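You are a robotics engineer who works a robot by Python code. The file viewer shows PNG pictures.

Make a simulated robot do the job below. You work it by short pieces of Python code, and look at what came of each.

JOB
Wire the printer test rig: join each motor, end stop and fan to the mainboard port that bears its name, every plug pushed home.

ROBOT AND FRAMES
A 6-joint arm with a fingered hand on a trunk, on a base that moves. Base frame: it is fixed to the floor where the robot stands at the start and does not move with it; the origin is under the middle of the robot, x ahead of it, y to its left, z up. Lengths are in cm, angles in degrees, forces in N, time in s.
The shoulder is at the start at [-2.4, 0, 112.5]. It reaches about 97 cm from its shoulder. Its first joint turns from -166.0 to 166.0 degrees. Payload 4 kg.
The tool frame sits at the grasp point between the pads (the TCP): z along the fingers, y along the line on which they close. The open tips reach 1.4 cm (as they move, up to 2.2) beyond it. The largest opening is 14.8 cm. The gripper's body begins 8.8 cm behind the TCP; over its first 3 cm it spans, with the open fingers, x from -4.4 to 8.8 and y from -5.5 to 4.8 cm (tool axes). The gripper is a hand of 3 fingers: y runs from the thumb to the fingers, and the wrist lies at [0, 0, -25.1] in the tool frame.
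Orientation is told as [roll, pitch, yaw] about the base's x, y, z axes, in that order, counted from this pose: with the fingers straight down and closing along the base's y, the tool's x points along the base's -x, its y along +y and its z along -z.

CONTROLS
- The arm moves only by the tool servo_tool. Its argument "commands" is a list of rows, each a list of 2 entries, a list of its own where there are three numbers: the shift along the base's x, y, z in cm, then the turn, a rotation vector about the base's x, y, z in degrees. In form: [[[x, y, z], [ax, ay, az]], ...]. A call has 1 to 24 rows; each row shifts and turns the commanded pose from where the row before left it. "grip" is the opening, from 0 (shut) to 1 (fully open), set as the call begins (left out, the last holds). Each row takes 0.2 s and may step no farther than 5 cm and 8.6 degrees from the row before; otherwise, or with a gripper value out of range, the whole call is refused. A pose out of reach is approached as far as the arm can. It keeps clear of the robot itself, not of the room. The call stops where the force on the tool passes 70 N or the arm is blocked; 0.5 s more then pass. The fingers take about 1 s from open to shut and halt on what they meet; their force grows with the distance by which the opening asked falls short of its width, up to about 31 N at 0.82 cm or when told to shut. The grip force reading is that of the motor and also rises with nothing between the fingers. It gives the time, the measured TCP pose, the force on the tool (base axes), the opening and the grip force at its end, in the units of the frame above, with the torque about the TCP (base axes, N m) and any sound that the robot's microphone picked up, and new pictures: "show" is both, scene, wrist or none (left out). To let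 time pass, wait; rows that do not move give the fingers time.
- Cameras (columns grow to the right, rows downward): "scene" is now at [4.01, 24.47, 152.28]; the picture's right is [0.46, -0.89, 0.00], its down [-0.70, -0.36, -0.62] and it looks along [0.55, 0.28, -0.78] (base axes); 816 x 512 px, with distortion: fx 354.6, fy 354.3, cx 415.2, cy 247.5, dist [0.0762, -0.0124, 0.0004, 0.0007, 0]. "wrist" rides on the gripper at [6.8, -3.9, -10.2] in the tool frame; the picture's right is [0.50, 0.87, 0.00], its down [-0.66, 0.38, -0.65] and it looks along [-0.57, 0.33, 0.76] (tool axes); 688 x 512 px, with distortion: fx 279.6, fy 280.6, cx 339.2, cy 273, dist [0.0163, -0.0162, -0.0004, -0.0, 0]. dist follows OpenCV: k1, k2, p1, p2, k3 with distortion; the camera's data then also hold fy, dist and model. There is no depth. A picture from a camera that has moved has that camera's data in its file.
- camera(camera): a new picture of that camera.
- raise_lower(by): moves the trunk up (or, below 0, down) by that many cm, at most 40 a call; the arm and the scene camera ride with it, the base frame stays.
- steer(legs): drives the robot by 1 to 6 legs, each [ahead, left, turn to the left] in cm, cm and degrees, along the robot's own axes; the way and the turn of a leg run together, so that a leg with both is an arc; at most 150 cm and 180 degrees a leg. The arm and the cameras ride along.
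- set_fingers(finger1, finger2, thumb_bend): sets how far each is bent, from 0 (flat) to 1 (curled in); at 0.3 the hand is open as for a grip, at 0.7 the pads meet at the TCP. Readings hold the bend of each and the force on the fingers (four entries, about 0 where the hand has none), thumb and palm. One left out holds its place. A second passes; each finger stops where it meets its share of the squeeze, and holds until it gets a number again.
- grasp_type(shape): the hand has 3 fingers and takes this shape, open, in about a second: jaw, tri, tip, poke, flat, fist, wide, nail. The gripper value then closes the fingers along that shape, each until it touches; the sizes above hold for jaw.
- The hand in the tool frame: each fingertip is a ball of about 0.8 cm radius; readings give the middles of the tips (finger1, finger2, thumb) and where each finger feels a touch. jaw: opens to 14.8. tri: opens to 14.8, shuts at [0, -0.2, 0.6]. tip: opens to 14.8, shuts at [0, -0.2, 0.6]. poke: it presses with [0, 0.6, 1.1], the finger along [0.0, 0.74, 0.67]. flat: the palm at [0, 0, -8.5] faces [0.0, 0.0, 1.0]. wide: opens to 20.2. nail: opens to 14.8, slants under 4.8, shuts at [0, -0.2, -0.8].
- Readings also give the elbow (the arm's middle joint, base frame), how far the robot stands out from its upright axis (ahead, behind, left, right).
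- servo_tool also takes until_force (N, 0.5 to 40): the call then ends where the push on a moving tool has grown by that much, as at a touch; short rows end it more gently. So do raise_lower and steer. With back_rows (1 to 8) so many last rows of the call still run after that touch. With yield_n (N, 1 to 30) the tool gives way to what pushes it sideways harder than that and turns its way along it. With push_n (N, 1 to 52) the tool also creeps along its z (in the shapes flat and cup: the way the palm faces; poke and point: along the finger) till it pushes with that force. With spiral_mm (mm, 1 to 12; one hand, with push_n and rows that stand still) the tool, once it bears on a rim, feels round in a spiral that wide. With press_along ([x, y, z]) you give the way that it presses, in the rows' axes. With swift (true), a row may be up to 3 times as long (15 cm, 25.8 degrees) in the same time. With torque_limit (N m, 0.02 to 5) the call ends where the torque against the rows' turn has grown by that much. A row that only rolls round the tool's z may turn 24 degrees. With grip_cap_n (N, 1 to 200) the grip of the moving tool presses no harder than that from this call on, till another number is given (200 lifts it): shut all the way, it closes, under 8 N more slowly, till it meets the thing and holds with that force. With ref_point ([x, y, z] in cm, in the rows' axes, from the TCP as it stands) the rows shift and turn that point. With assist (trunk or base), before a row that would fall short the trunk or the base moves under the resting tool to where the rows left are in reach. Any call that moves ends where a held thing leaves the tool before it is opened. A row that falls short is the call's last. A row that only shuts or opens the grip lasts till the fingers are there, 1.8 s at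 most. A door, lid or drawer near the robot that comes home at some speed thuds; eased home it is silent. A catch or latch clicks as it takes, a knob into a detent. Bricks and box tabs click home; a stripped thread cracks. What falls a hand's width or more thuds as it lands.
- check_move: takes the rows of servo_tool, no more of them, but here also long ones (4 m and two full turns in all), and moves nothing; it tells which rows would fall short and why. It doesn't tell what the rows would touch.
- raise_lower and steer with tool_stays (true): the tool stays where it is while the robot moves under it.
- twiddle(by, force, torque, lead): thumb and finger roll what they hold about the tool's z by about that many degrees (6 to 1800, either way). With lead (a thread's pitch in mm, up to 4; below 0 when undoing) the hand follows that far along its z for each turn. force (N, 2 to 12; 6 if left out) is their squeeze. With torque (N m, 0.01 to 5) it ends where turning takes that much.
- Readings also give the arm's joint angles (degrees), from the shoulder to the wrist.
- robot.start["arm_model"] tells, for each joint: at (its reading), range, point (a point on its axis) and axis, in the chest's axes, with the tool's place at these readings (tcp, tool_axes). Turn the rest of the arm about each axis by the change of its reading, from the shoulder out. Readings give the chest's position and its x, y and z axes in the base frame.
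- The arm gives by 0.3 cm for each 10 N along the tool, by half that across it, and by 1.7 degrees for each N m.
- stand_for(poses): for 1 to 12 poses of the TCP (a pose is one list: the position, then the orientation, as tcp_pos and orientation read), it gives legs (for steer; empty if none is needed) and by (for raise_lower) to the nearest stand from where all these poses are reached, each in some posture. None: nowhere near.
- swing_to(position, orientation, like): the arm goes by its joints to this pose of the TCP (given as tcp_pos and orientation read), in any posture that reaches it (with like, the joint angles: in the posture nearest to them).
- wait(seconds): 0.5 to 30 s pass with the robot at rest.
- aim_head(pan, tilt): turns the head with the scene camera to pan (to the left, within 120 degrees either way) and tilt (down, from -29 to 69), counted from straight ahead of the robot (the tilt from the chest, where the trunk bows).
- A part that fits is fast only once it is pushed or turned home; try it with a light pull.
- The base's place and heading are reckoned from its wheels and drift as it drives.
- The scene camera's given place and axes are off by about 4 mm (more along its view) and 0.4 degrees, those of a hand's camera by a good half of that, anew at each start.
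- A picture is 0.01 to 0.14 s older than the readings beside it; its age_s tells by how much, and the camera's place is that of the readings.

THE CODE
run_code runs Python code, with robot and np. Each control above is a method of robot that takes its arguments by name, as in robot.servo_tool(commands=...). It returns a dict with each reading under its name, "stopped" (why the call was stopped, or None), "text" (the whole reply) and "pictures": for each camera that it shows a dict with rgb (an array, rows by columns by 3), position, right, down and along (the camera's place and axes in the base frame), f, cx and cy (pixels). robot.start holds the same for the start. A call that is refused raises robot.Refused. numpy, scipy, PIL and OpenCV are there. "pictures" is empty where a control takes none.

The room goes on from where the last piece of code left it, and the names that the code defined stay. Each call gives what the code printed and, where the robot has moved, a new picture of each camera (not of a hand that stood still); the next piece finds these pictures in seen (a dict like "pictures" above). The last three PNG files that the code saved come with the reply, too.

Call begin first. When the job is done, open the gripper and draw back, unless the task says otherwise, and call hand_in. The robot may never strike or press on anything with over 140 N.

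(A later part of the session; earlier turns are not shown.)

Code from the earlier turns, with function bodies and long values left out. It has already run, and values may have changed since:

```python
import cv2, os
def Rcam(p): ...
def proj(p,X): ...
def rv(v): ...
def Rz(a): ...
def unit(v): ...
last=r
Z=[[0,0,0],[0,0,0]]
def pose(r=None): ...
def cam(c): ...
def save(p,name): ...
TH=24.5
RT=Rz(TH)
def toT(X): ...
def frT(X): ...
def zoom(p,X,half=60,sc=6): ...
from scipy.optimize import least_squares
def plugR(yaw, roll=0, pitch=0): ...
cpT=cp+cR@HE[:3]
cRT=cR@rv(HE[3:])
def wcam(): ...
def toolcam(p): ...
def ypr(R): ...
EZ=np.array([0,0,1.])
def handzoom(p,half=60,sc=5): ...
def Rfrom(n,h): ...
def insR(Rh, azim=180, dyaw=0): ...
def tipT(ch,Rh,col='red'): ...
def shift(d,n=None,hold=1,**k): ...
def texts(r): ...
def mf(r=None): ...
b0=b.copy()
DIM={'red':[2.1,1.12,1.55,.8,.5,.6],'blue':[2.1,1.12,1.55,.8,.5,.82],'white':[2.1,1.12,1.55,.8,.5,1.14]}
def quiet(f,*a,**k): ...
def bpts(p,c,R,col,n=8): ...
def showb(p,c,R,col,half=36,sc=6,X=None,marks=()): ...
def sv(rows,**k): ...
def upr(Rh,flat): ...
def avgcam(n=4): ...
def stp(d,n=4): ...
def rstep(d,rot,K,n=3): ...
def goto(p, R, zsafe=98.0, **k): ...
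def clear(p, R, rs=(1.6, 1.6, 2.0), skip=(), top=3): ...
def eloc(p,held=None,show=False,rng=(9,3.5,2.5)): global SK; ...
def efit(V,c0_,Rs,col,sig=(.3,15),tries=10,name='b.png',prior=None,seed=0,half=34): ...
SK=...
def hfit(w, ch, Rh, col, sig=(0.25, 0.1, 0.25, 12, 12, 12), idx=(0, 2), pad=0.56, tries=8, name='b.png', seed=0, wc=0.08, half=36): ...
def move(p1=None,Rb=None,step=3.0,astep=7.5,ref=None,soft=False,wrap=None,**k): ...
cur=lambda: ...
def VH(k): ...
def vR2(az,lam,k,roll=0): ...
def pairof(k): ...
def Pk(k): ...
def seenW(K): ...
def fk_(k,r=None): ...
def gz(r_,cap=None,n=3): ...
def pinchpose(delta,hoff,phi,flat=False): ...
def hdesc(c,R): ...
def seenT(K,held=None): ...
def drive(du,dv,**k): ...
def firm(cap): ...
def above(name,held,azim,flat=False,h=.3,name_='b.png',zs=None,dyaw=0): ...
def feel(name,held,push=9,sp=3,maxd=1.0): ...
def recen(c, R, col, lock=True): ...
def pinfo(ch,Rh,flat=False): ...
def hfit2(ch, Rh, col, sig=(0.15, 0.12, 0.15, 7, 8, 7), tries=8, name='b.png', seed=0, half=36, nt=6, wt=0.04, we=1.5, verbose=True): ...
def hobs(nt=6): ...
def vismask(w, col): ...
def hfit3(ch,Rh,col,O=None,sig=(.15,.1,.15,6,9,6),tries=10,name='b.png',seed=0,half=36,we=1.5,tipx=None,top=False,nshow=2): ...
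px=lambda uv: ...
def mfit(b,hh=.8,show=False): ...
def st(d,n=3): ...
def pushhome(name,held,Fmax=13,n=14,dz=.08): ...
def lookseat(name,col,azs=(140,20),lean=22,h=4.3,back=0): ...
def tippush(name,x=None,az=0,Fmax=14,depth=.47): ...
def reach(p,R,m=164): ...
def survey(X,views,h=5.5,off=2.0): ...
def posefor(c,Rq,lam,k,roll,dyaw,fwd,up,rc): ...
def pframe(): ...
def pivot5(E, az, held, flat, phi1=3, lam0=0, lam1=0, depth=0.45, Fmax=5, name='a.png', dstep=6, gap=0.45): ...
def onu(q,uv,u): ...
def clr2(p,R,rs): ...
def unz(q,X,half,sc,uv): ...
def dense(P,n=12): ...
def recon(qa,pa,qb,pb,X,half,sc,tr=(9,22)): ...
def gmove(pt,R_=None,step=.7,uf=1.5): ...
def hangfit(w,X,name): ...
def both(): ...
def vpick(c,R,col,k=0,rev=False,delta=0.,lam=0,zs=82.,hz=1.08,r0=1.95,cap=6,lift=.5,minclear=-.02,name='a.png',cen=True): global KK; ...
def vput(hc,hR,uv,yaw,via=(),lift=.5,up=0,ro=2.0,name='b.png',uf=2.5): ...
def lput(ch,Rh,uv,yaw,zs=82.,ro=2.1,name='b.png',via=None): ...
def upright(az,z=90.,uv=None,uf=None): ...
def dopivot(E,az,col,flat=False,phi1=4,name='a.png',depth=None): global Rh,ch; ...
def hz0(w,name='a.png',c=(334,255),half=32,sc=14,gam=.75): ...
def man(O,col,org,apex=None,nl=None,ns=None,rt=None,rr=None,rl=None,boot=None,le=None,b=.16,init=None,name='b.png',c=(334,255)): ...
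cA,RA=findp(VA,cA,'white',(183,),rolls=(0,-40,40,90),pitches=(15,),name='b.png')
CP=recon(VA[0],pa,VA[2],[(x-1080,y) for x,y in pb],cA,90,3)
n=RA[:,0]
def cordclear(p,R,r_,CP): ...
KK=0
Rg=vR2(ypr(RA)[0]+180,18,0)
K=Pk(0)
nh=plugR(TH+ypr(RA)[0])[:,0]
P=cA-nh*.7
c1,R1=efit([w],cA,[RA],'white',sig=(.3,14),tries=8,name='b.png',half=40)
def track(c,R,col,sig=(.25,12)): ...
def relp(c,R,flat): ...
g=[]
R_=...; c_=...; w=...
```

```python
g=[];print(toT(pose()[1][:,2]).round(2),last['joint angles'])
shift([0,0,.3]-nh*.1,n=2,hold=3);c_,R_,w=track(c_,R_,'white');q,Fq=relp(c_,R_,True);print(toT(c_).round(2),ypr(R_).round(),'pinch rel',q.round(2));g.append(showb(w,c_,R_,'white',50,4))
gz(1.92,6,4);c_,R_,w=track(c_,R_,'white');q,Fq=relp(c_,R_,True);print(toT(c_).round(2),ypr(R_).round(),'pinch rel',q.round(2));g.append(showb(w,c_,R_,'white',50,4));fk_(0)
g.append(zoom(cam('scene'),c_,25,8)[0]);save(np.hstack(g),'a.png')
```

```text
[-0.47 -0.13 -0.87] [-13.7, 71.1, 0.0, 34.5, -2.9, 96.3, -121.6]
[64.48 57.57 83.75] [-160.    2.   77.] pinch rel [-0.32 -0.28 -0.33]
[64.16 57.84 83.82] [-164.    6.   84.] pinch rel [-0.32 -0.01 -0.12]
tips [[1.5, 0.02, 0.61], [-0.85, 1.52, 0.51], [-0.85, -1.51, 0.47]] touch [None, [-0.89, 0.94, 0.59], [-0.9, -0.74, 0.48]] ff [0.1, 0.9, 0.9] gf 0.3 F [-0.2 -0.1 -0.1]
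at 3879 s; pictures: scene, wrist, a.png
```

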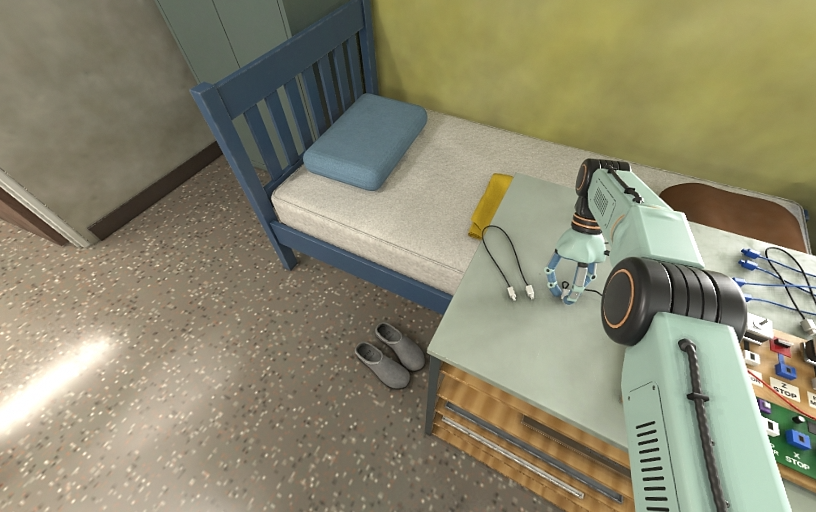

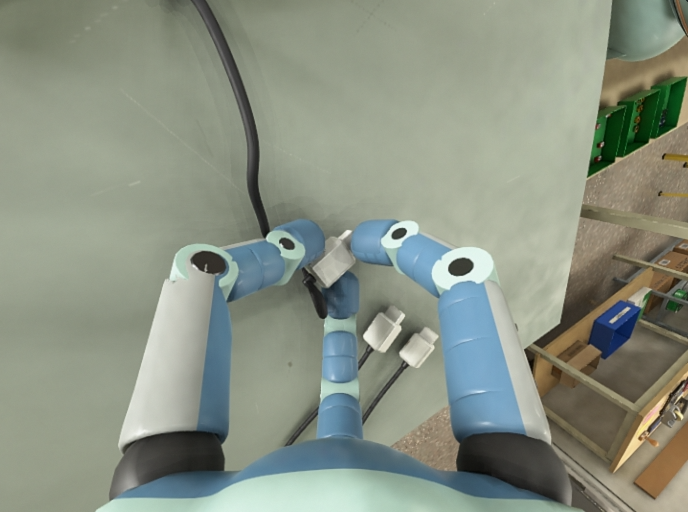

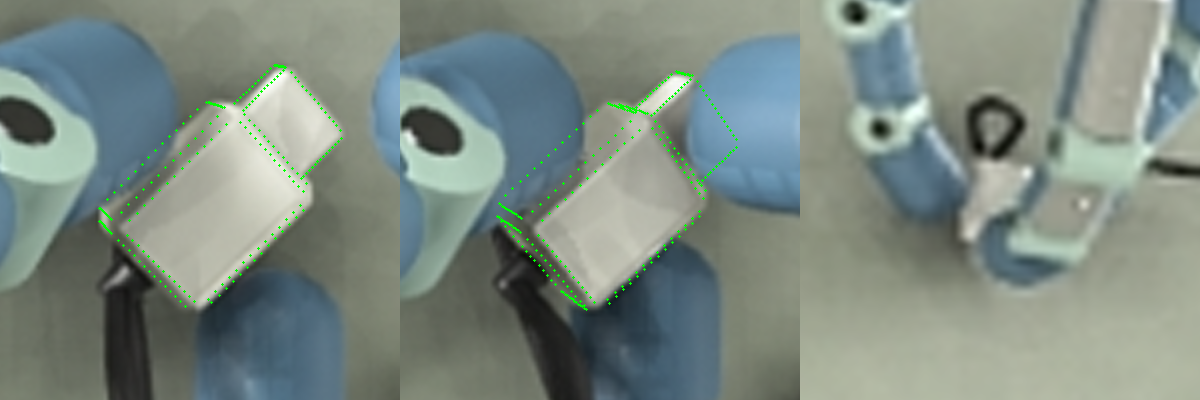

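```python
p_,Rt=pose();hc=cRT@Rcam(w).T@(c_-w['position'])+cpT;hR=cRT@Rcam(w).T@R_
sv([Z]*9,grip=0.,grip_cap_n=7);fk_(0);g=[wcam()];shift([0,0,1.5]+nh*.6,n=6,hold=3);fk_(0)
ch,Rh=hfit(avgcam(5),hc,rv(-VH(0)[:,1]*8)@hR,'white',sig=(.15,.15,.15,8,10,8),idx=pairof(0),pad=.6)
def canon(Rh,flat):
    # flat: h points away from... make upr() give the side that faces the third finger
    for Rq in (Rh,Rh@rv([180,0,0])):
        if upr(Rq,flat)[:,2]@VH(KK)[:,0]>0: return Rq
Rh=canon(Rh,True);print(pinfo(ch,Rh,True))
```

```text
tips [[0.94, 0.0, 0.24], [-0.69, 1.54, 0.6], [-0.72, -1.32, 0.61]] touch [[0.38, 0.04, 0.86], [-0.64, 0.85, 0.6], [-0.68, -0.81, 0.55]] ff [0.9, 4.0, 4.0] gf 5.4 F [0.  0.1 0.1]
tips [[0.94, 0.0, 0.24], [-0.69, 1.54, 0.6], [-0.72, -1.32, 0.61]] touch [[0.36, 0.13, 0.82], [-0.56, 0.77, 0.62], [-0.66, -0.73, 0.41]] ff [0.8, 4.0, 4.0] gf 4.9 F [ 0.1 -0.2  0.1]
-11.4 {'c': [-0.5, 0.06, 0.71], 'phi': 48.0, 'yaw': -3.3, 'roll': 82.5}
-8.1 {'c': [-0.47, 0.07, 0.5], 'phi': 45.8, 'yaw': 2.9, 'roll': 75.8}
-7.4 {'c': [-0.36, 0.08, 0.62], 'phi': 50.1, 'yaw': 2.9, 'roll': 81.9}
pinch in plug [[-0.3, -0.21, 1.45], [-0.15, 0.1, -1.39]]
(np.float64(0.2267267807159894), np.float64(-0.05931580806253689), np.float64(47.98192827783739))
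at 3883 s; pictures: scene, wrist, b.png
```

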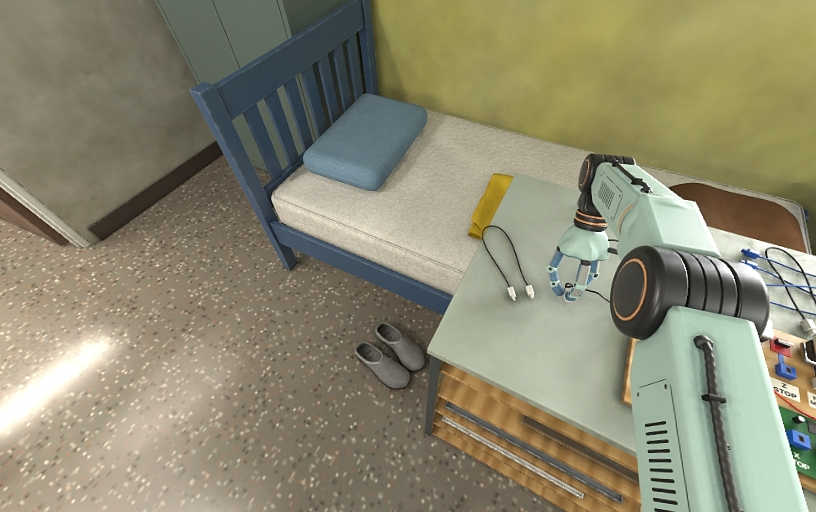

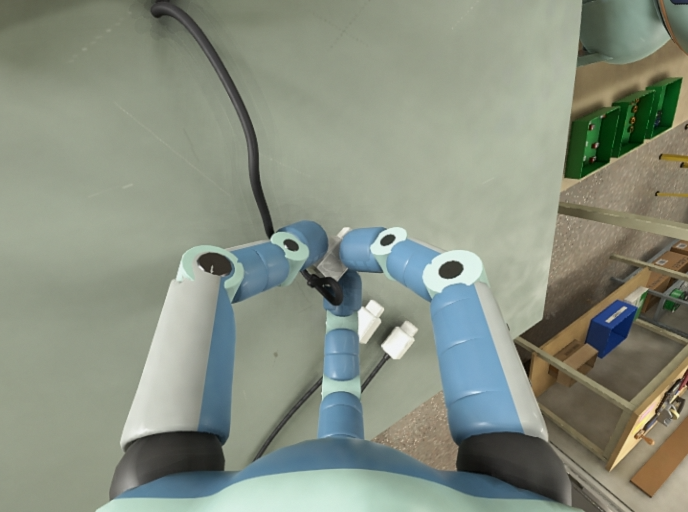

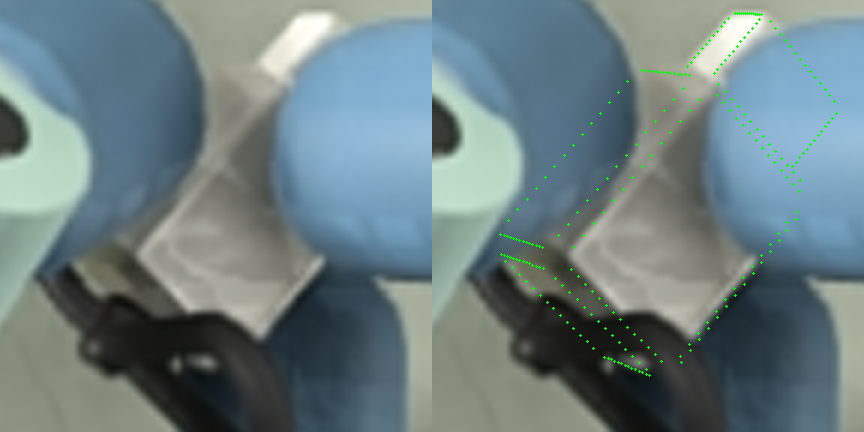

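```python
upright(345,91,(62,53),uf=2.);upright(290,91.5,(61,38),uf=2.);drive(0,-12,tool_stays=True);upright(270,91,(64.5,23.5),uf=2.);fk_(0);print(last['joint angles'])
ch,Rh=hfit(avgcam(5),ch,Rh,'white',sig=(.1,.1,.1,5,6,5),idx=pairof(0),pad=.6,name=None);Rh=canon(Rh,True)
dopivot(lambda:SK['dXM']+[0,-.965,0],270,'white',flat=True,phi1=-2,depth=.4)
```

```text
base [ 9.85 33.01] 23.9 None
tips [[0.93, -0.1, 0.33], [-0.69, 1.54, 0.6], [-0.72, -1.32, 0.61]] touch [[0.38, 0.23, 0.96], [-0.64, 0.88, 0.64], [-0.65, -0.8, 0.59]] ff [1.4, 4.4, 4.4] gf 4.2 F [-0.7 -0.2  0.1]
[8.2, 38.2, 0.0, 84.1, 1.3, 50.1, -39.1]
-11.5 {'c': [-0.47, 0.07, 0.75], 'phi': 43.8, 'yaw': -1.4, 'roll': 86.6}
-9.7 {'c': [-0.45, 0.12, 0.61], 'phi': 44.4, 'yaw': 3.5, 'roll': 77.5}
-9.5 {'c': [-0.48, 0.12, 0.7], 'phi': 44.0, 'yaw': 4.4, 'roll': 78.0}
pinch in plug [[-0.3, -0.13, 1.46], [-0.24, -0.0, -1.39]]
delta,hoff,phi 0.27 -0.07 44
wall at 1.81 nominal 1.7 height 0.8 0.91
[(1.0, -0.0, 4.6, 1.0), (1.6, 0.1, 5.7, 1.1), (1.4, 0.4, 6.4, 0.7), (1.7, 0.3, 7.0, 0.8), (1.8, 0.1, 6.6, 0.7), (2.0, 0.2, 6.7, 0.8), (1.7, -0.5, 6.7, 0.8), (1.8, -0.5, 6.8, 1.0), (1.8, -0.3, 6.8, 1.0)]
tips [[0.35, -0.07, 0.22], [-0.32, 1.48, 0.56], [-0.72, -1.21, 0.57]] touch [[-0.16, 0.07, 0.28], [-0.33, 0.93, 0.56], [-0.66, -0.73, 0.59]] ff [1.6, 6.8, 6.6] gf 6.7 F [-0.5  0.2  0.2]
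-8.2 {'c': [-0.7, 0.16, 0.8], 'phi': 7.3, 'yaw': 0.7, 'roll': 81.6}
-7.9 {'c': [-0.73, 0.12, 0.7], 'phi': 2.4, 'yaw': 2.2, 'roll': 85.6}
-7.6 {'c': [-0.61, 0.13, 0.69], 'phi': 6.5, 'yaw': 0.7, 'roll': 78.2}
pinch in plug [[-0.17, 0.2, 1.37], [-0.25, 0.2, -1.35]]
at 3921 s; pictures: scene, wrist, a.png, b.png
```

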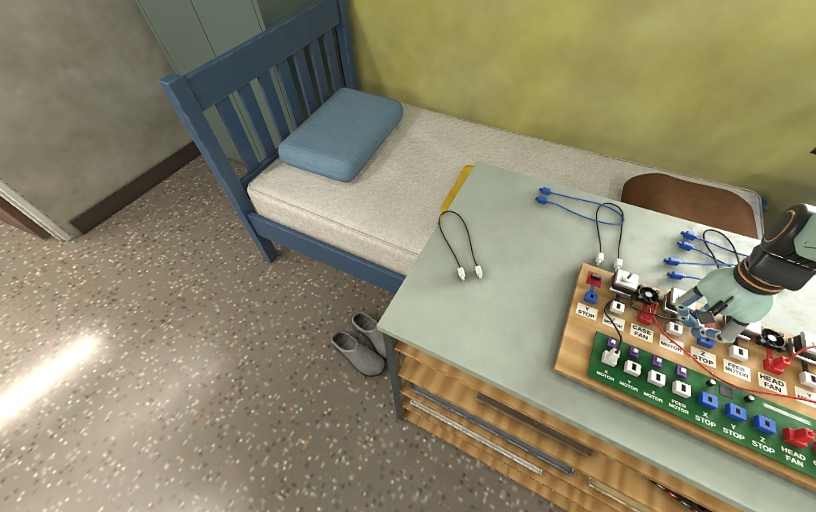

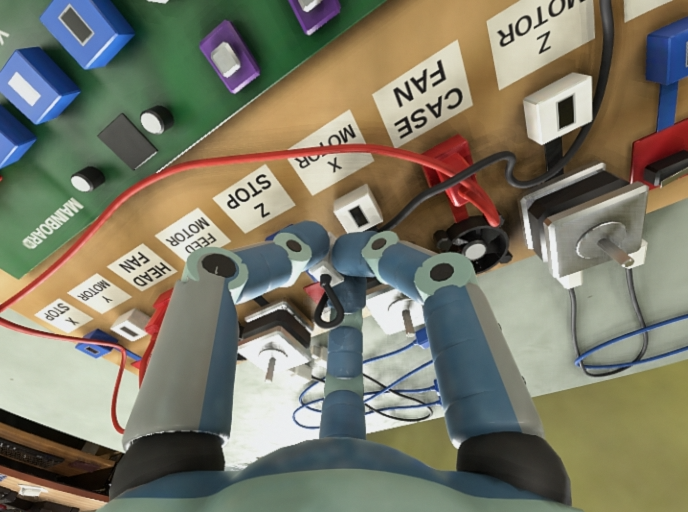

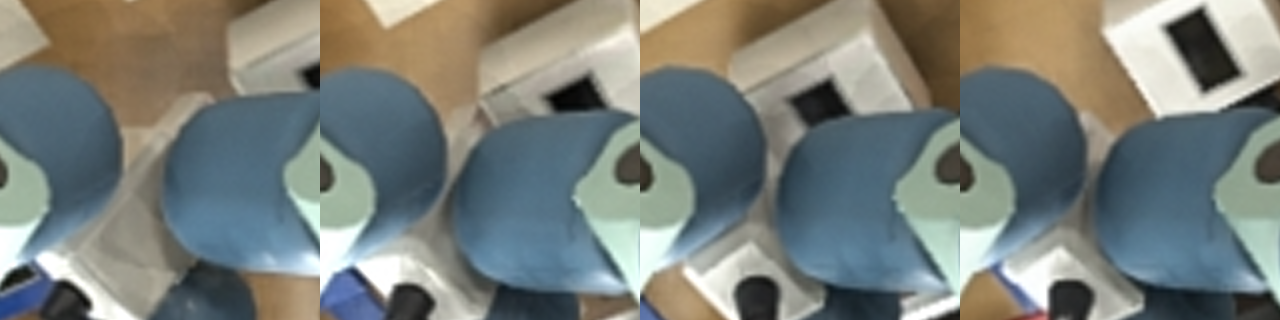

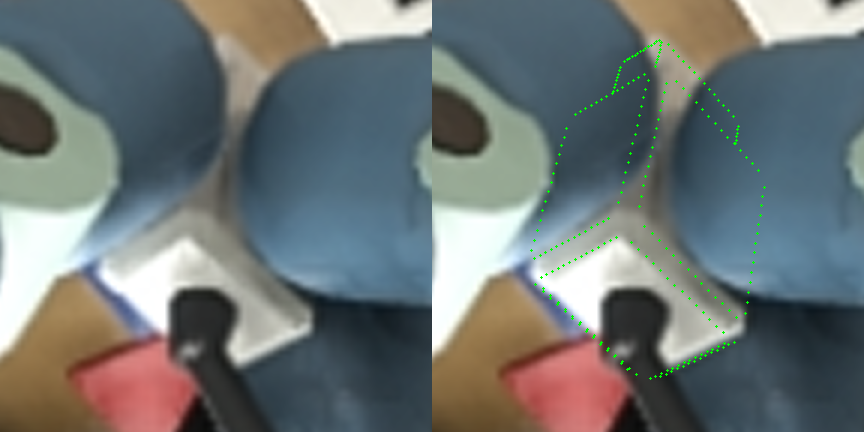

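```python
def man(O,col,org,flat=False,apex=None,nl=None,ns=None,rt=None,rr=None,rl=None,boot=None,le=None,se=None,b=.16,init=None,name='b.png',c=(334,255)):
    # in the axes n, pair direction, third-finger direction
    w=O['w'];tc=toolcam(w);tc['rgb']=w['rgb'];H=VH(KK);x0,y0,sc=org;px=lambda uv:np.array([x0+(uv[0]+.5)/sc-.5,y0+(uv[1]+.5)/sc-.5])
    c0,R0_=init or pinchpose(.4,.25,11);sw=-np.sign((np.array(tc['position'])-c0)@R0_[:,1]);wn,hn,W_,H_=(DIM[col][5]/2,.25,.8,.585) if flat else (.25,DIM[col][5]/2,.585,.8);a,h_=W_-b,H_-b
    pts=[(X,uv,s) for X,uv,s in (([1.85,-sw*wn,hn],apex,.6),([-1.05,-sw*a,h_],rt,.8),([-1.05,sw*a,h_],rr,.7),([-1.05,-sw*a,-h_],rl,.9),([-1.05,0,0],boot,.9)) if uv]
    lns=[(A,B,uv,s) for A,B,uv,s in (([1.85,-sw*wn,hn],[1.85,-sw*wn,-hn],nl,.4),([1.85,-sw*wn,hn],[1.85,sw*wn,hn],ns,.5),([-1.05,sw*a,h_],[-1.05,sw*a,-h_],le,.5),([-1.05,-sw*a,-h_],[-1.05,sw*a,-h_],se,.5)) if uv];pr=pairof(KK)
    def f(x):
        c_,R=c0+x[:3],rv(x[3:]*20)@R0_;P=lambda X:proj(tc,R@np.array(X)+c_)[0];e=[(P(X)-px(uv))/s for X,uv,s in pts]
        for A,B,uv,s in lns: d=unit(P(B)-P(A));q=px(uv)-P(A);e.append([(d[0]*q[1]-d[1]*q[0])/s])
        T=(O['TT']-c_)@R;e.append((np.abs(T[pr,1])-W_-.015)/.04)
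        if not np.isnan(T[KK,2]): e.append([(T[KK,2]-H_-.01)/.06])
        return np.r_[np.concatenate(e),x[:3]/.4,x[3:]*20/12]
    s=least_squares(f,np.zeros(6));c_,R=c0+s.x[:3],rv(s.x[3:]*20)@R0_;sd=np.sqrt(np.diag(np.linalg.inv(s.jac.T@s.jac)))
    print(round(s.cost,1),hdesc(c_,R),'tip',(H.T@tipT(c_,R,col)).round(2),'T',((O['TT']-c_)@R).round(2).tolist(),'sd',(sd*[1,1,1,20,20,20]).round(2),s.fun.round(1).tolist())
    if flat: R=R@rv([90,0,0])
    if name:
        im,_=hz0(w,None,c=c,sc=10);P,N,W=bpts(tc,c_,R,col,14)
        for q,w_ in zip(P,W):
            if w_>.1: cv2.circle(im,tuple(np.round((q-[x0-.5,y0-.5])*10-.5).astype(int).tolist()),2,(0,255,0),-1)
        save(im,name)
    return c_,R
O=hobs(10);w=O['w'];im,ORG=hz0(w,gam=1.);print((O['TT']@VH(0)).round(2),(O['TP']@VH(0)).round(2),O['FF'])
```

```text
[[-0.18  0.11  0.31]
 [-0.39  0.92  0.59]
 [-0.63 -0.7   0.6 ]] [[ 0.35 -0.07  0.22]
 [-0.32  1.48  0.56]
 [-0.72 -1.21  0.57]] [1.59 6.81 6.71]
at 3924 s; pictures: scene, wrist, a.png
```

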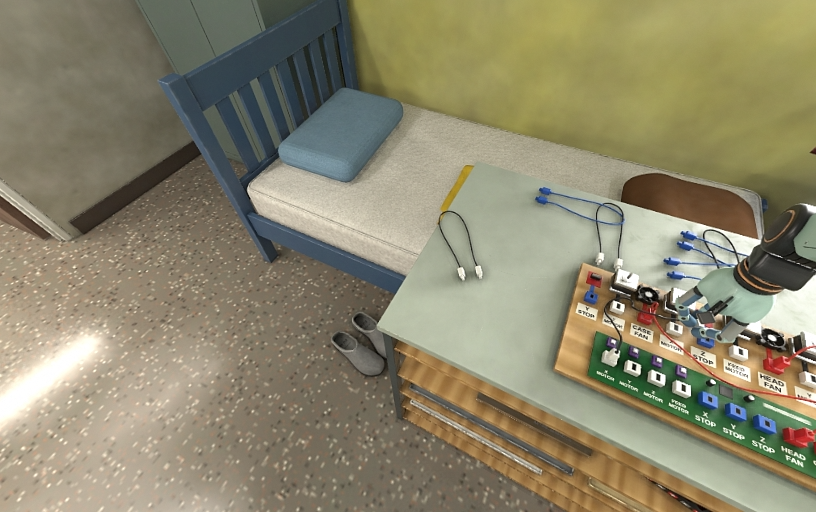

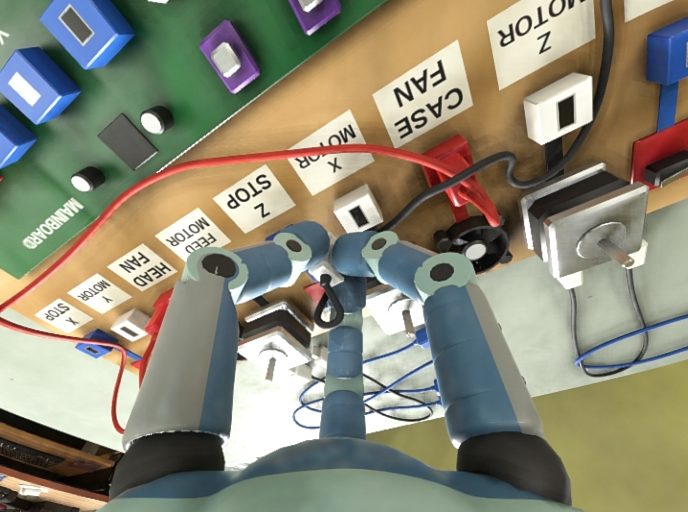

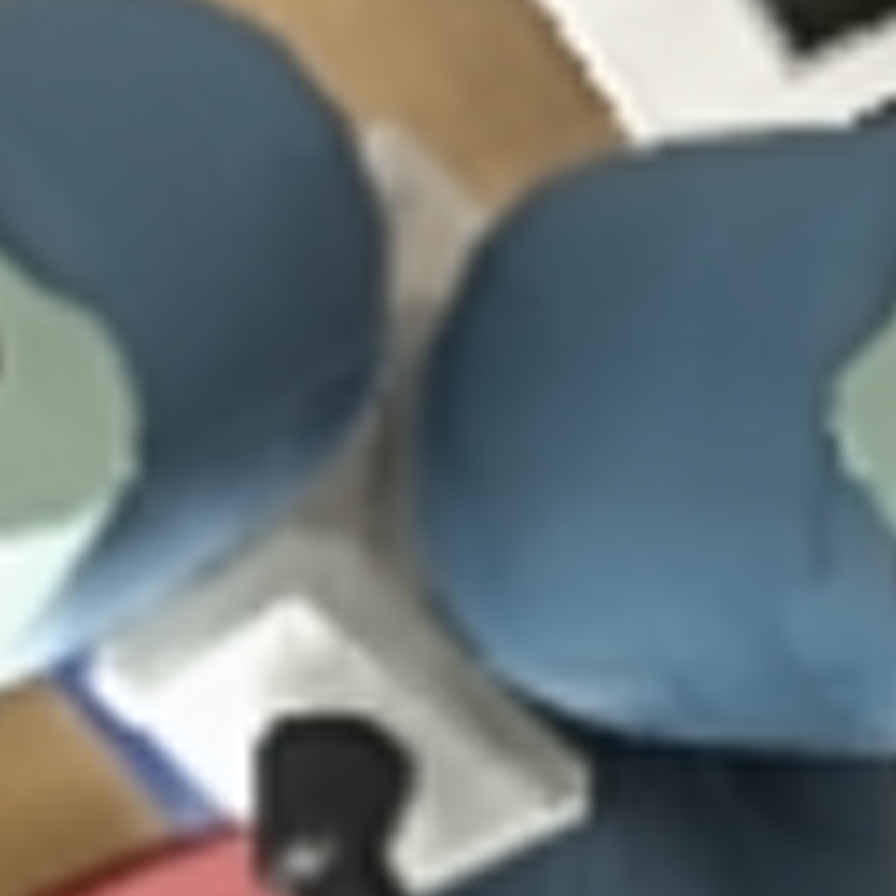

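```python
for b_ in (.2,.16): ch,Rh=man(O,'white',ORG,True,apex=(385,122),ns=(490,215),rt=(298,595),rr=(545,805),rl=(135,700),boot=(335,778),b=b_,init=pinchpose(.25,.15,7))
Ri=insR(upr(Rh,True),90);Kt=tipT(ch,Rh,'white');pf=frT(SK['dXM']-[0,0,.8])-Ri@Kt
print(clear(pf,Ri,(.45,1.5,1.45),top=5),clear(pf,Ri,(1.8,1.8,1.8),top=3))
```

```text
2.8 {'c': [-0.68, 0.16, 0.86], 'phi': 7.0, 'yaw': 0.0, 'roll': -13.0} tip [-0.45  0.16  2.7 ] T [[-0.48, -0.07, 0.56], [-0.24, -0.81, 0.14], [-0.26, 0.82, 0.27]] sd [0.03 0.02 0.05 0.95 0.78 2.13] [0.1, -0.1, -0.2, 0.9, -0.8, 0.2, 0.4, 0.4, 0.4, -1.7, -0.3, -0.0, 0.2, -0.6, -0.1, -0.0, 0.1, -0.1, -0.0, -0.4]
2.5 {'c': [-0.69, 0.17, 0.87], 'phi': 7.3, 'yaw': -0.4, 'roll': -12.3} tip [-0.45  0.15  2.7 ] T [[-0.49, -0.06, 0.58], [-0.25, -0.81, 0.16], [-0.25, 0.83, 0.28]] sd [0.03 0.02 0.05 0.94 0.78 2.01] [0.1, -0.3, -0.2, 0.1, 0.6, 0.7, -1.0, 0.4, 0.2, -1.5, -0.3, -0.1, 0.3, -0.3, -0.1, -0.0, 0.1, -0.1, -0.0, -0.3]
[(0.24, 'dXM', 'f10'), (0.27, 'dCFplug', 'f13'), (0.78, 'dXMmotor', 'f23'), (1.5, 'board', 'f10'), (1.58, 'dCF', 'f12')] [(-0.65, 'dCFplug', 'f13'), (0.45, 'dXM', 'f20'), (0.6, 'dXMmotor', 'f23')]
at 3924 s; pictures: b.png
```

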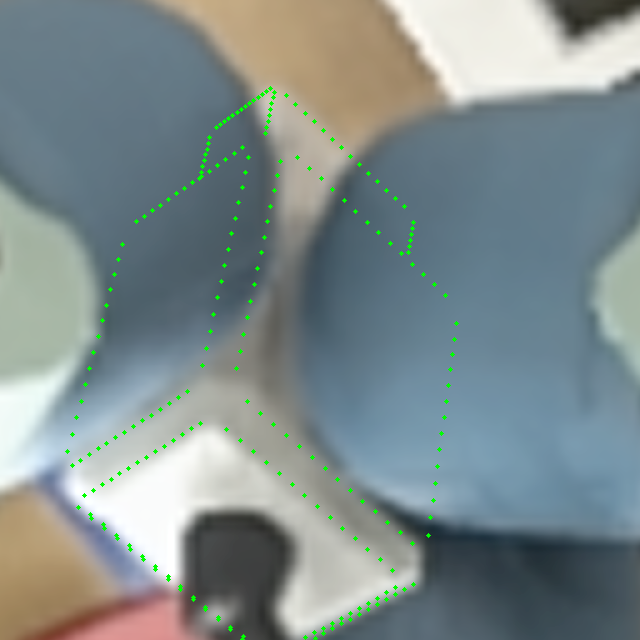

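```python
Rh=rv(Rh[:,0]*0)@Rh;held=(ch,Rh,'white');w=above('dXM',held,90,flat=True);e=feel('dXM',held,push=8)
```

```text
tip-hole [-0.02  0.01  0.29] tilt [ 0.3 -0. ] twist 0.0 F [-0.2 -0.   0.2]
touch [-0.06  0.11 -0.05] [0.2 0.  1.9]
[] None
after [-0.15  0.16 -0.62] [0.4 0.9 6.4]
tips [[0.35, -0.07, 0.22], [-0.19, 1.4, 0.46], [-0.72, -1.21, 0.57]] touch [[-0.24, 0.13, 0.16], [-0.44, 0.96, 0.46], [-0.5, -0.68, 0.55]] ff [2.2, 8.9, 8.4] gf 7.3 F [0.4 0.9 6.4]
at 3953 s; pictures: scene, wrist, b.png, a.png
```

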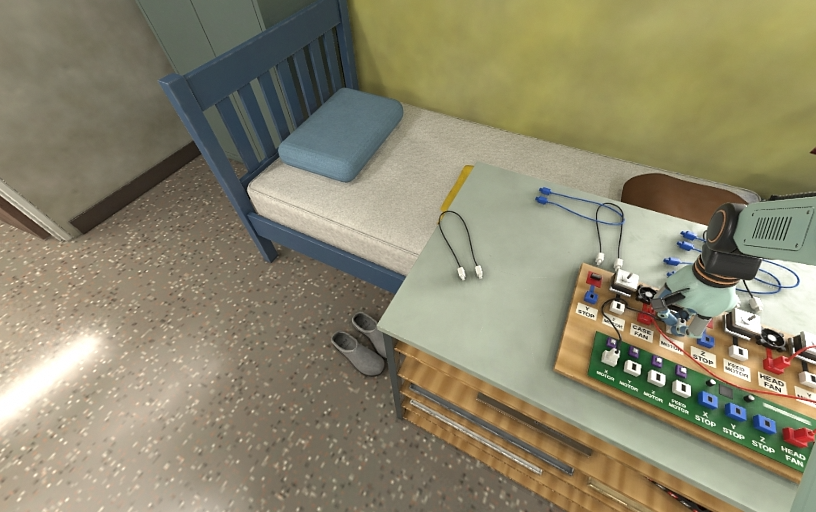

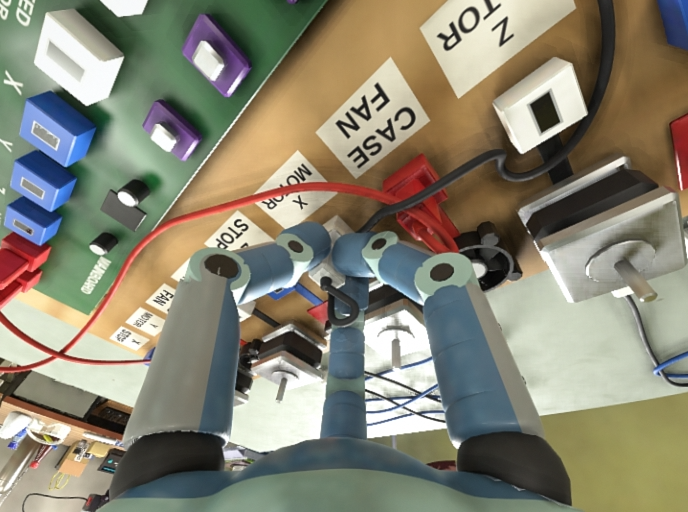

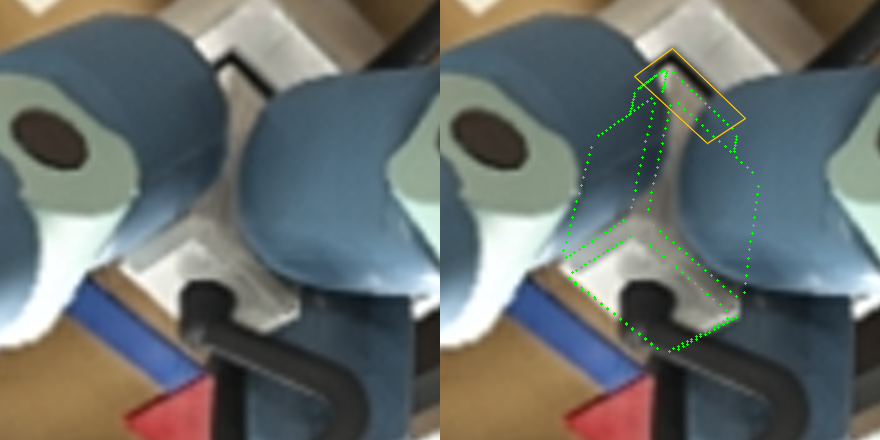

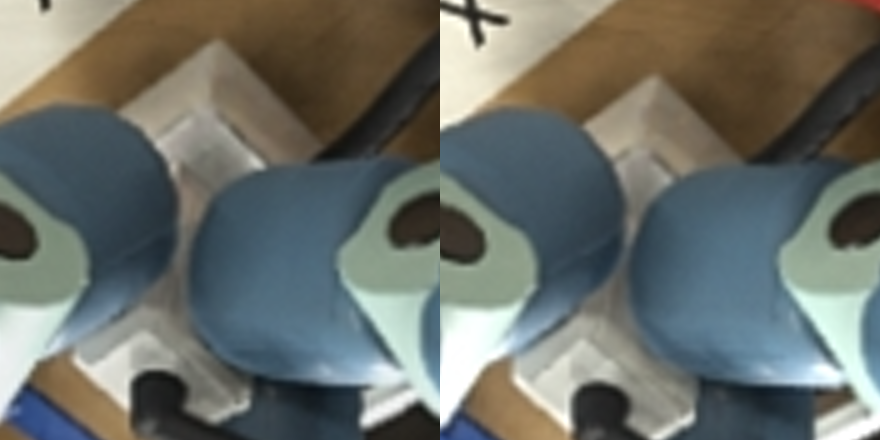

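```python
sn=pushhome('dXM',held,Fmax=12,n=10,dz=.06);w=wcam();save(handzoom(w,50,6),'a.png')
```

```text
push [7.2, 9.0, 9.3, 11.2, 11.5, 13.2] snap False [-0.14  0.24 -0.75] [-0.1  0.6 13.2]
tips [[0.35, -0.07, 0.22], [-0.26, 1.39, 0.53], [-0.72, -1.21, 0.57]] touch [[-0.18, 0.13, 0.18], [-0.28, 0.82, 0.57], [-0.62, -0.68, 0.63]] ff [2.7, 10.0, 9.6] gf 7.1 F [-0.1  0.6 13.2]
at 3957 s; pictures: scene, wrist, a.png
```

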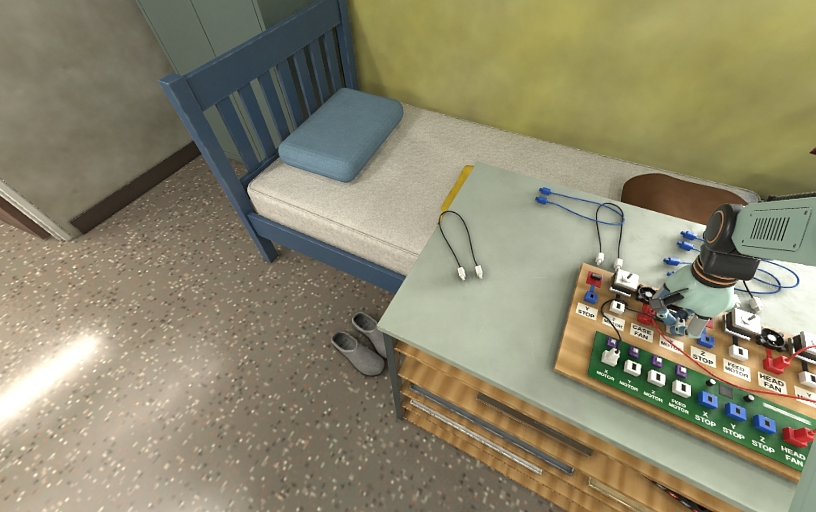

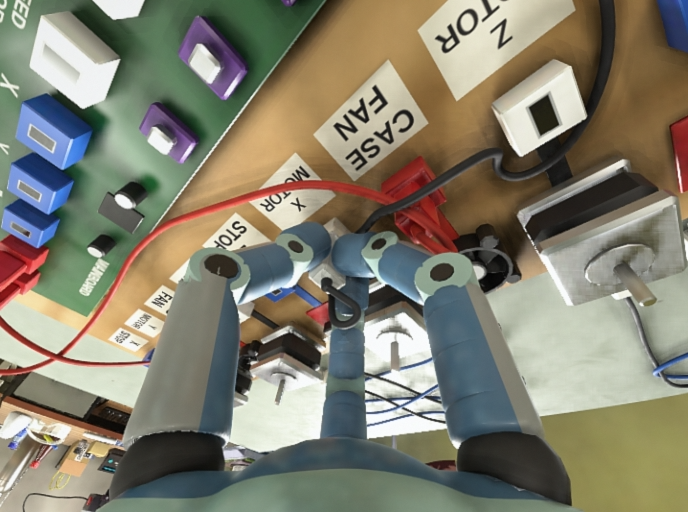

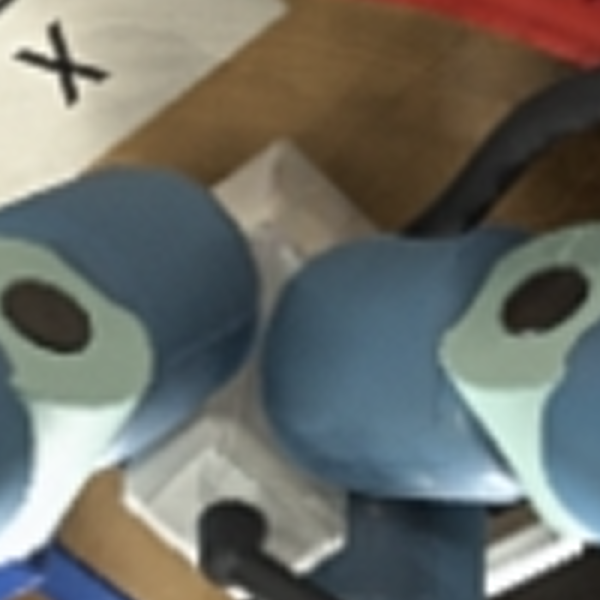

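```python
def wiggle(name,held,F0=9,amp=(3,3,3)):
    ch,Rh,col=held;K=tipT(ch,Rh,col);out=[];snap=False
    for ax in (2,0,1):
        for a in (1,-1,-1,1):
            F=mf();d=np.clip(np.r_[F[:2]*.02,(F[2]-F0)/30],-.08,.1);rot=np.zeros(3);rot[ax]=a*amp[ax]
            F=rstep(d,rot,K,3);out.append((ax,a,round(float(F[2]),1),round(float(pose()[0][2]),2)))
            if any('snap' in t for t in texts(last)): snap=True;break
        if snap: break
    Q,w=seenT(K,held);print(out,'snap',snap,(Q-SK[name]).round(2),F.round(1));fk_(KK);return snap
shift([0,0,.1],hold=3);sn=wiggle('dXM',held);save(handzoom(wcam(),50,6),'a.png')
```

```text
[(2, 1, 9.3, 86.9), (2, -1, 10.1, 86.88), (2, -1, 8.8, 86.89), (2, 1, 8.7, 86.89), (0, 1, 7.7, 86.89), (0, -1, 9.1, 86.89), (0, -1, 9.2, 86.94), (0, 1, 8.4, 86.89), (1, 1, 9.1, 86.99), (1, -1, 8.0, 86.9), (1, -1, 9.1, 86.88), (1, 1, 7.6, 86.88)] snap False [-0.13  0.22 -0.84] [ 0.9 -0.5  7.6]
tips [[0.41, -0.04, 0.21], [-0.2, 1.62, 0.49], [-0.72, -1.21, 0.57]] touch [[-0.2, 0.15, 0.17], [-0.28, 1.0, 0.56], [-0.54, -0.53, 0.42]] ff [2.1, 9.2, 8.2] gf 7.3 F [ 0.9 -0.5  7.6]
at 3968 s; pictures: scene, wrist, a.png
```

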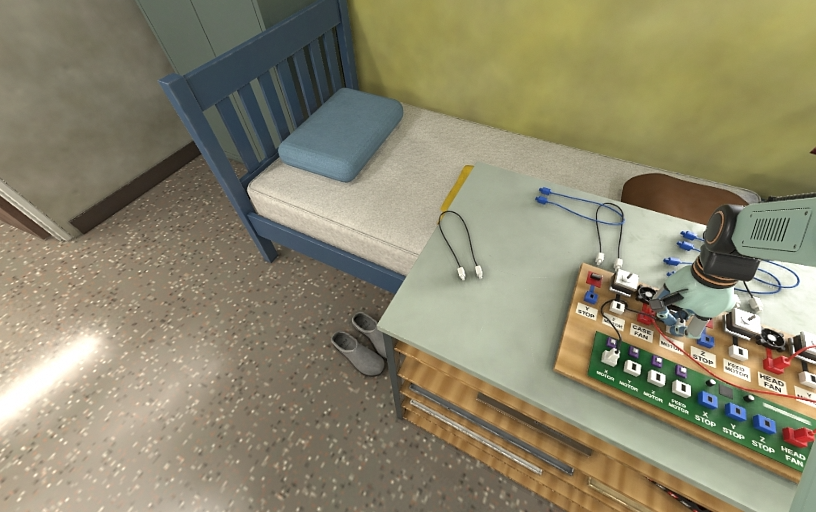

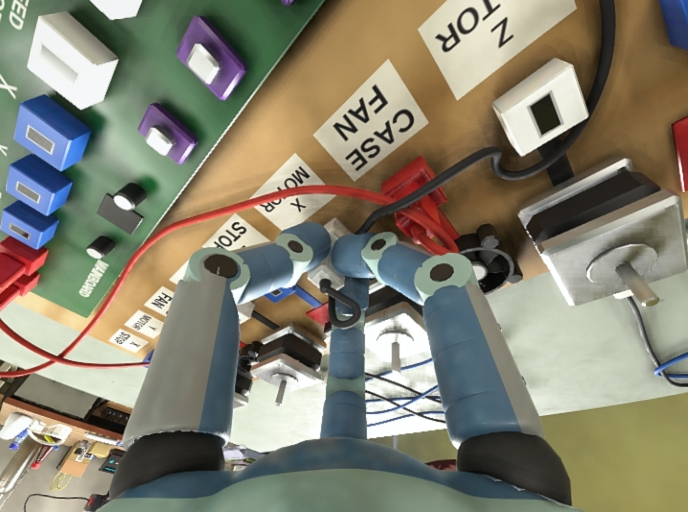

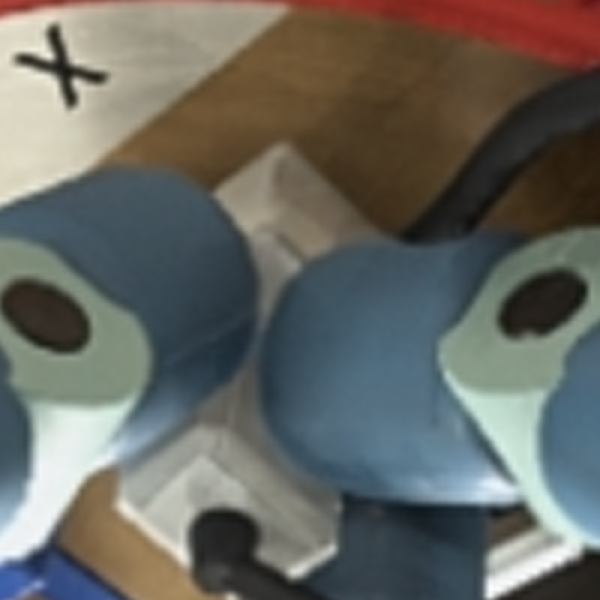

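```python
shift([0,0,.15],hold=3);print(mf());O=hobs(8);w=O['w'];im,ORG=hz0(w,gam=.9);print((O['TT']@VH(0)).round(2),(O['TP']@VH(0)).round(2),O['FF'])
```

```text
[ 0.62 -0.18  5.54]
[[-0.17  0.09  0.21]
 [-0.26  0.96  0.48]
 [-0.57 -0.57  0.59]] [[ 0.41 -0.04  0.21]
 [-0.2   1.62  0.49]
 [-0.72 -1.21  0.57]] [2.01 8.89 8.21]
at 3972 s; pictures: scene, wrist, a.png
```

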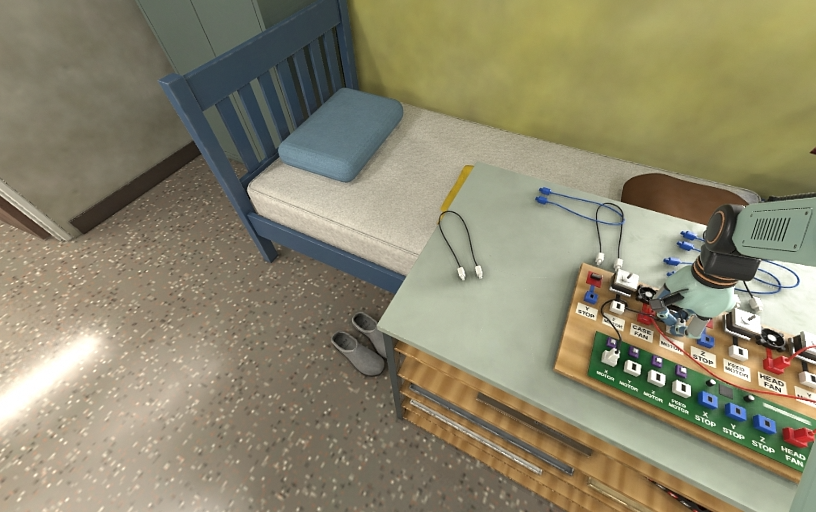

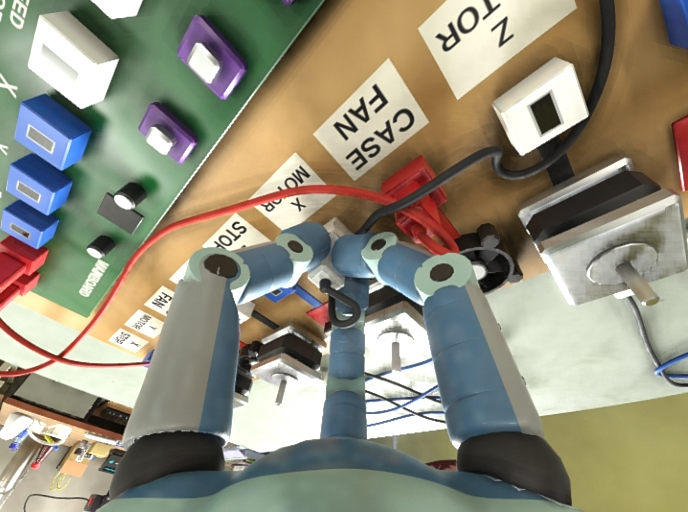

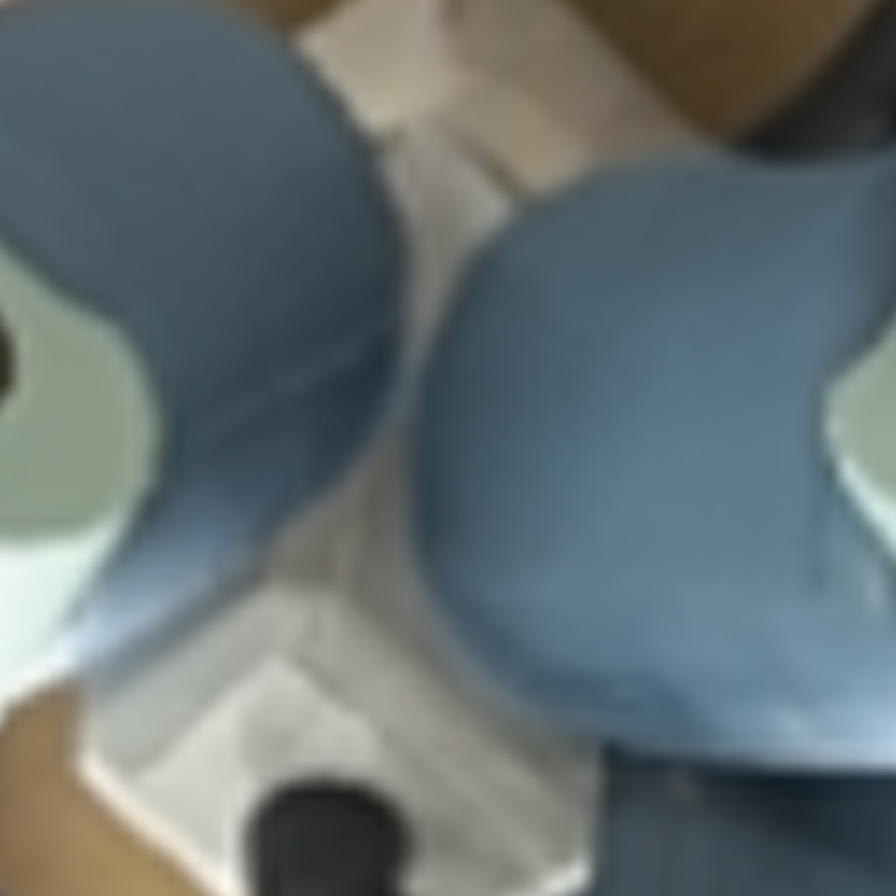

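```python
def inhole(name,O,org,flat,azim,rt,rr,rl,boot,b=.18):
    w=O['w'];r=eloc(w,held);S=r[0][name];x0,y0,sc=org;px=lambda uv:np.array([x0+(uv[0]+.5)/sc-.5,y0+(uv[1]+.5)/sc-.5])
    R0_=Rfrom(np.array([0,0,-1.]),RT@Rz(azim+b0[3])@np.array([1.,0,0]));sw=-np.sign((w['position']-frT(S))@R0_[:,1]);W_,H_=(.8,.585) if flat else (.585,.8);a,h_=W_-b,H_-b
    pts=[(X,uv) for X,uv in (([-1.05,-sw*a,h_],rt),([-1.05,sw*a,h_],rr),([-1.05,-sw*a,-h_],rl),([-1.05,0,0],boot)) if uv]
    M=Rcam(w)@cRT.T;TW=w['position']+(O['TT']-cpT)@M.T;pr=pairof(KK)
    def un_(x): R=rv(frT(x[1:4]*10))@R0_;return frT(S+[x[4],x[5],0])-R[:,0]*(1.85-x[0]),R
    def f(x):
        c_,R=un_(x);T=(TW-c_)@R
        return np.r_[np.concatenate([(proj(w,R@np.array(X)+c_)[0]-px(uv))/.8 for X,uv in pts]),(np.abs(T[pr,1])-W_)/.05,(T[KK,2]-H_)/.06,x[4:]/.04,x[3]/.5]
    s=least_squares(f,[.5,0,0,0,0,0]);c_,R=un_(s.x);sd=np.sqrt(np.diag(np.linalg.inv(s.jac.T@s.jac)))
    print('cost',round(s.cost,1),'depth',s.x[0].round(2),'lean of rear (u,v)',np.degrees(toT(-R[:,0])[:2]).round(1),'twist',(s.x[3]*10).round(1),'sd',sd.round(2),'T',((TW-c_)@R).round(2).tolist());return c_,R
c_,R_=inhole('dXM',O,ORG,True,90,(278,658),(540,875),(130,780),(328,845))
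save(showb(w,c_,R_@rv([90,0,0]),'white',40,8),'a.png')
```

```text
cost 2.8 depth 0.45 lean of rear (u,v) [-2.9  6.4] twist 1.3 sd [0.09 0.17 0.15 0.19 0.04 0.04] T [[-0.28, -0.01, 0.64], [0.04, -0.81, 0.35], [0.03, 0.75, 0.4]]
at 3972 s; pictures: a.png
```

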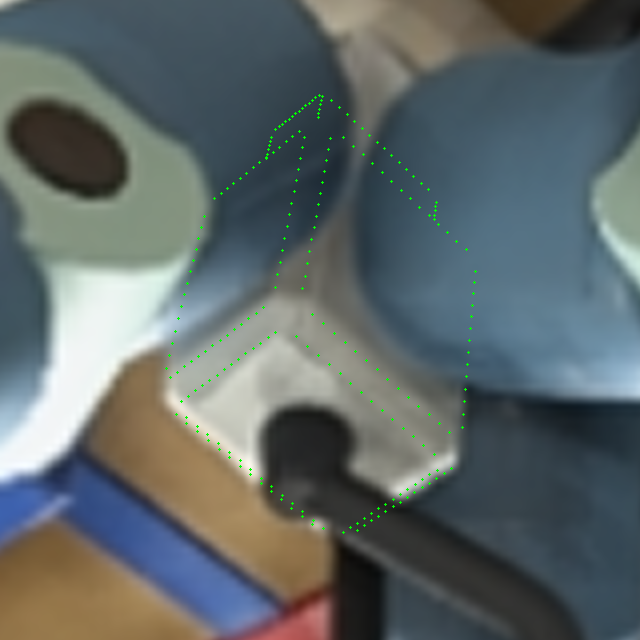

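```python
shift([0,0,.12],hold=3);print(mf().round(1));F=stp([.09,-.2,0],4);print(F.round(1))
def pushstraight(name,Fmax=13,n=14,dz=.06):
    out=[];snap=False
    for i in range(n):
        F=stp([0,0,-dz],2);out.append(F.round(1).tolist())
        if any('snap' in t for t in texts(last)): snap=True;break
        if F[2]>Fmax: break
    print(out,'snap',snap);fk_(KK);return snap
sn=pushstraight('dXM');O=hobs(6);w=O['w'];im,ORG=hz0(w,gam=.9,c=(332,260))
```

```text
[ 0.8 -0.5  1.8]
[-0.2  1.2  2. ]
[[0.8, 1.7, 4.5], [0.8, 0.7, 4.5], [-0.2, 0.8, 6.4], [-0.2, 1.4, 8.8], [0.3, 1.7, 8.6], [-0.4, 1.4, 8.1], [-0.1, 2.0, 9.3], [-0.8, 1.9, 8.6], [-1.8, 2.2, 9.6]] snap True
tips [[0.37, -0.11, 0.14], [-0.16, 1.36, 0.48], [-0.72, -1.21, 0.57]] touch [[-0.11, 0.1, 0.2], [-0.39, 0.89, 0.59], [-0.54, -0.7, 0.6]] ff [2.8, 8.7, 10.7] gf 7.4 F [-1.8  2.2  9.6]
at 3982 s; pictures: scene, wrist, a.png
```

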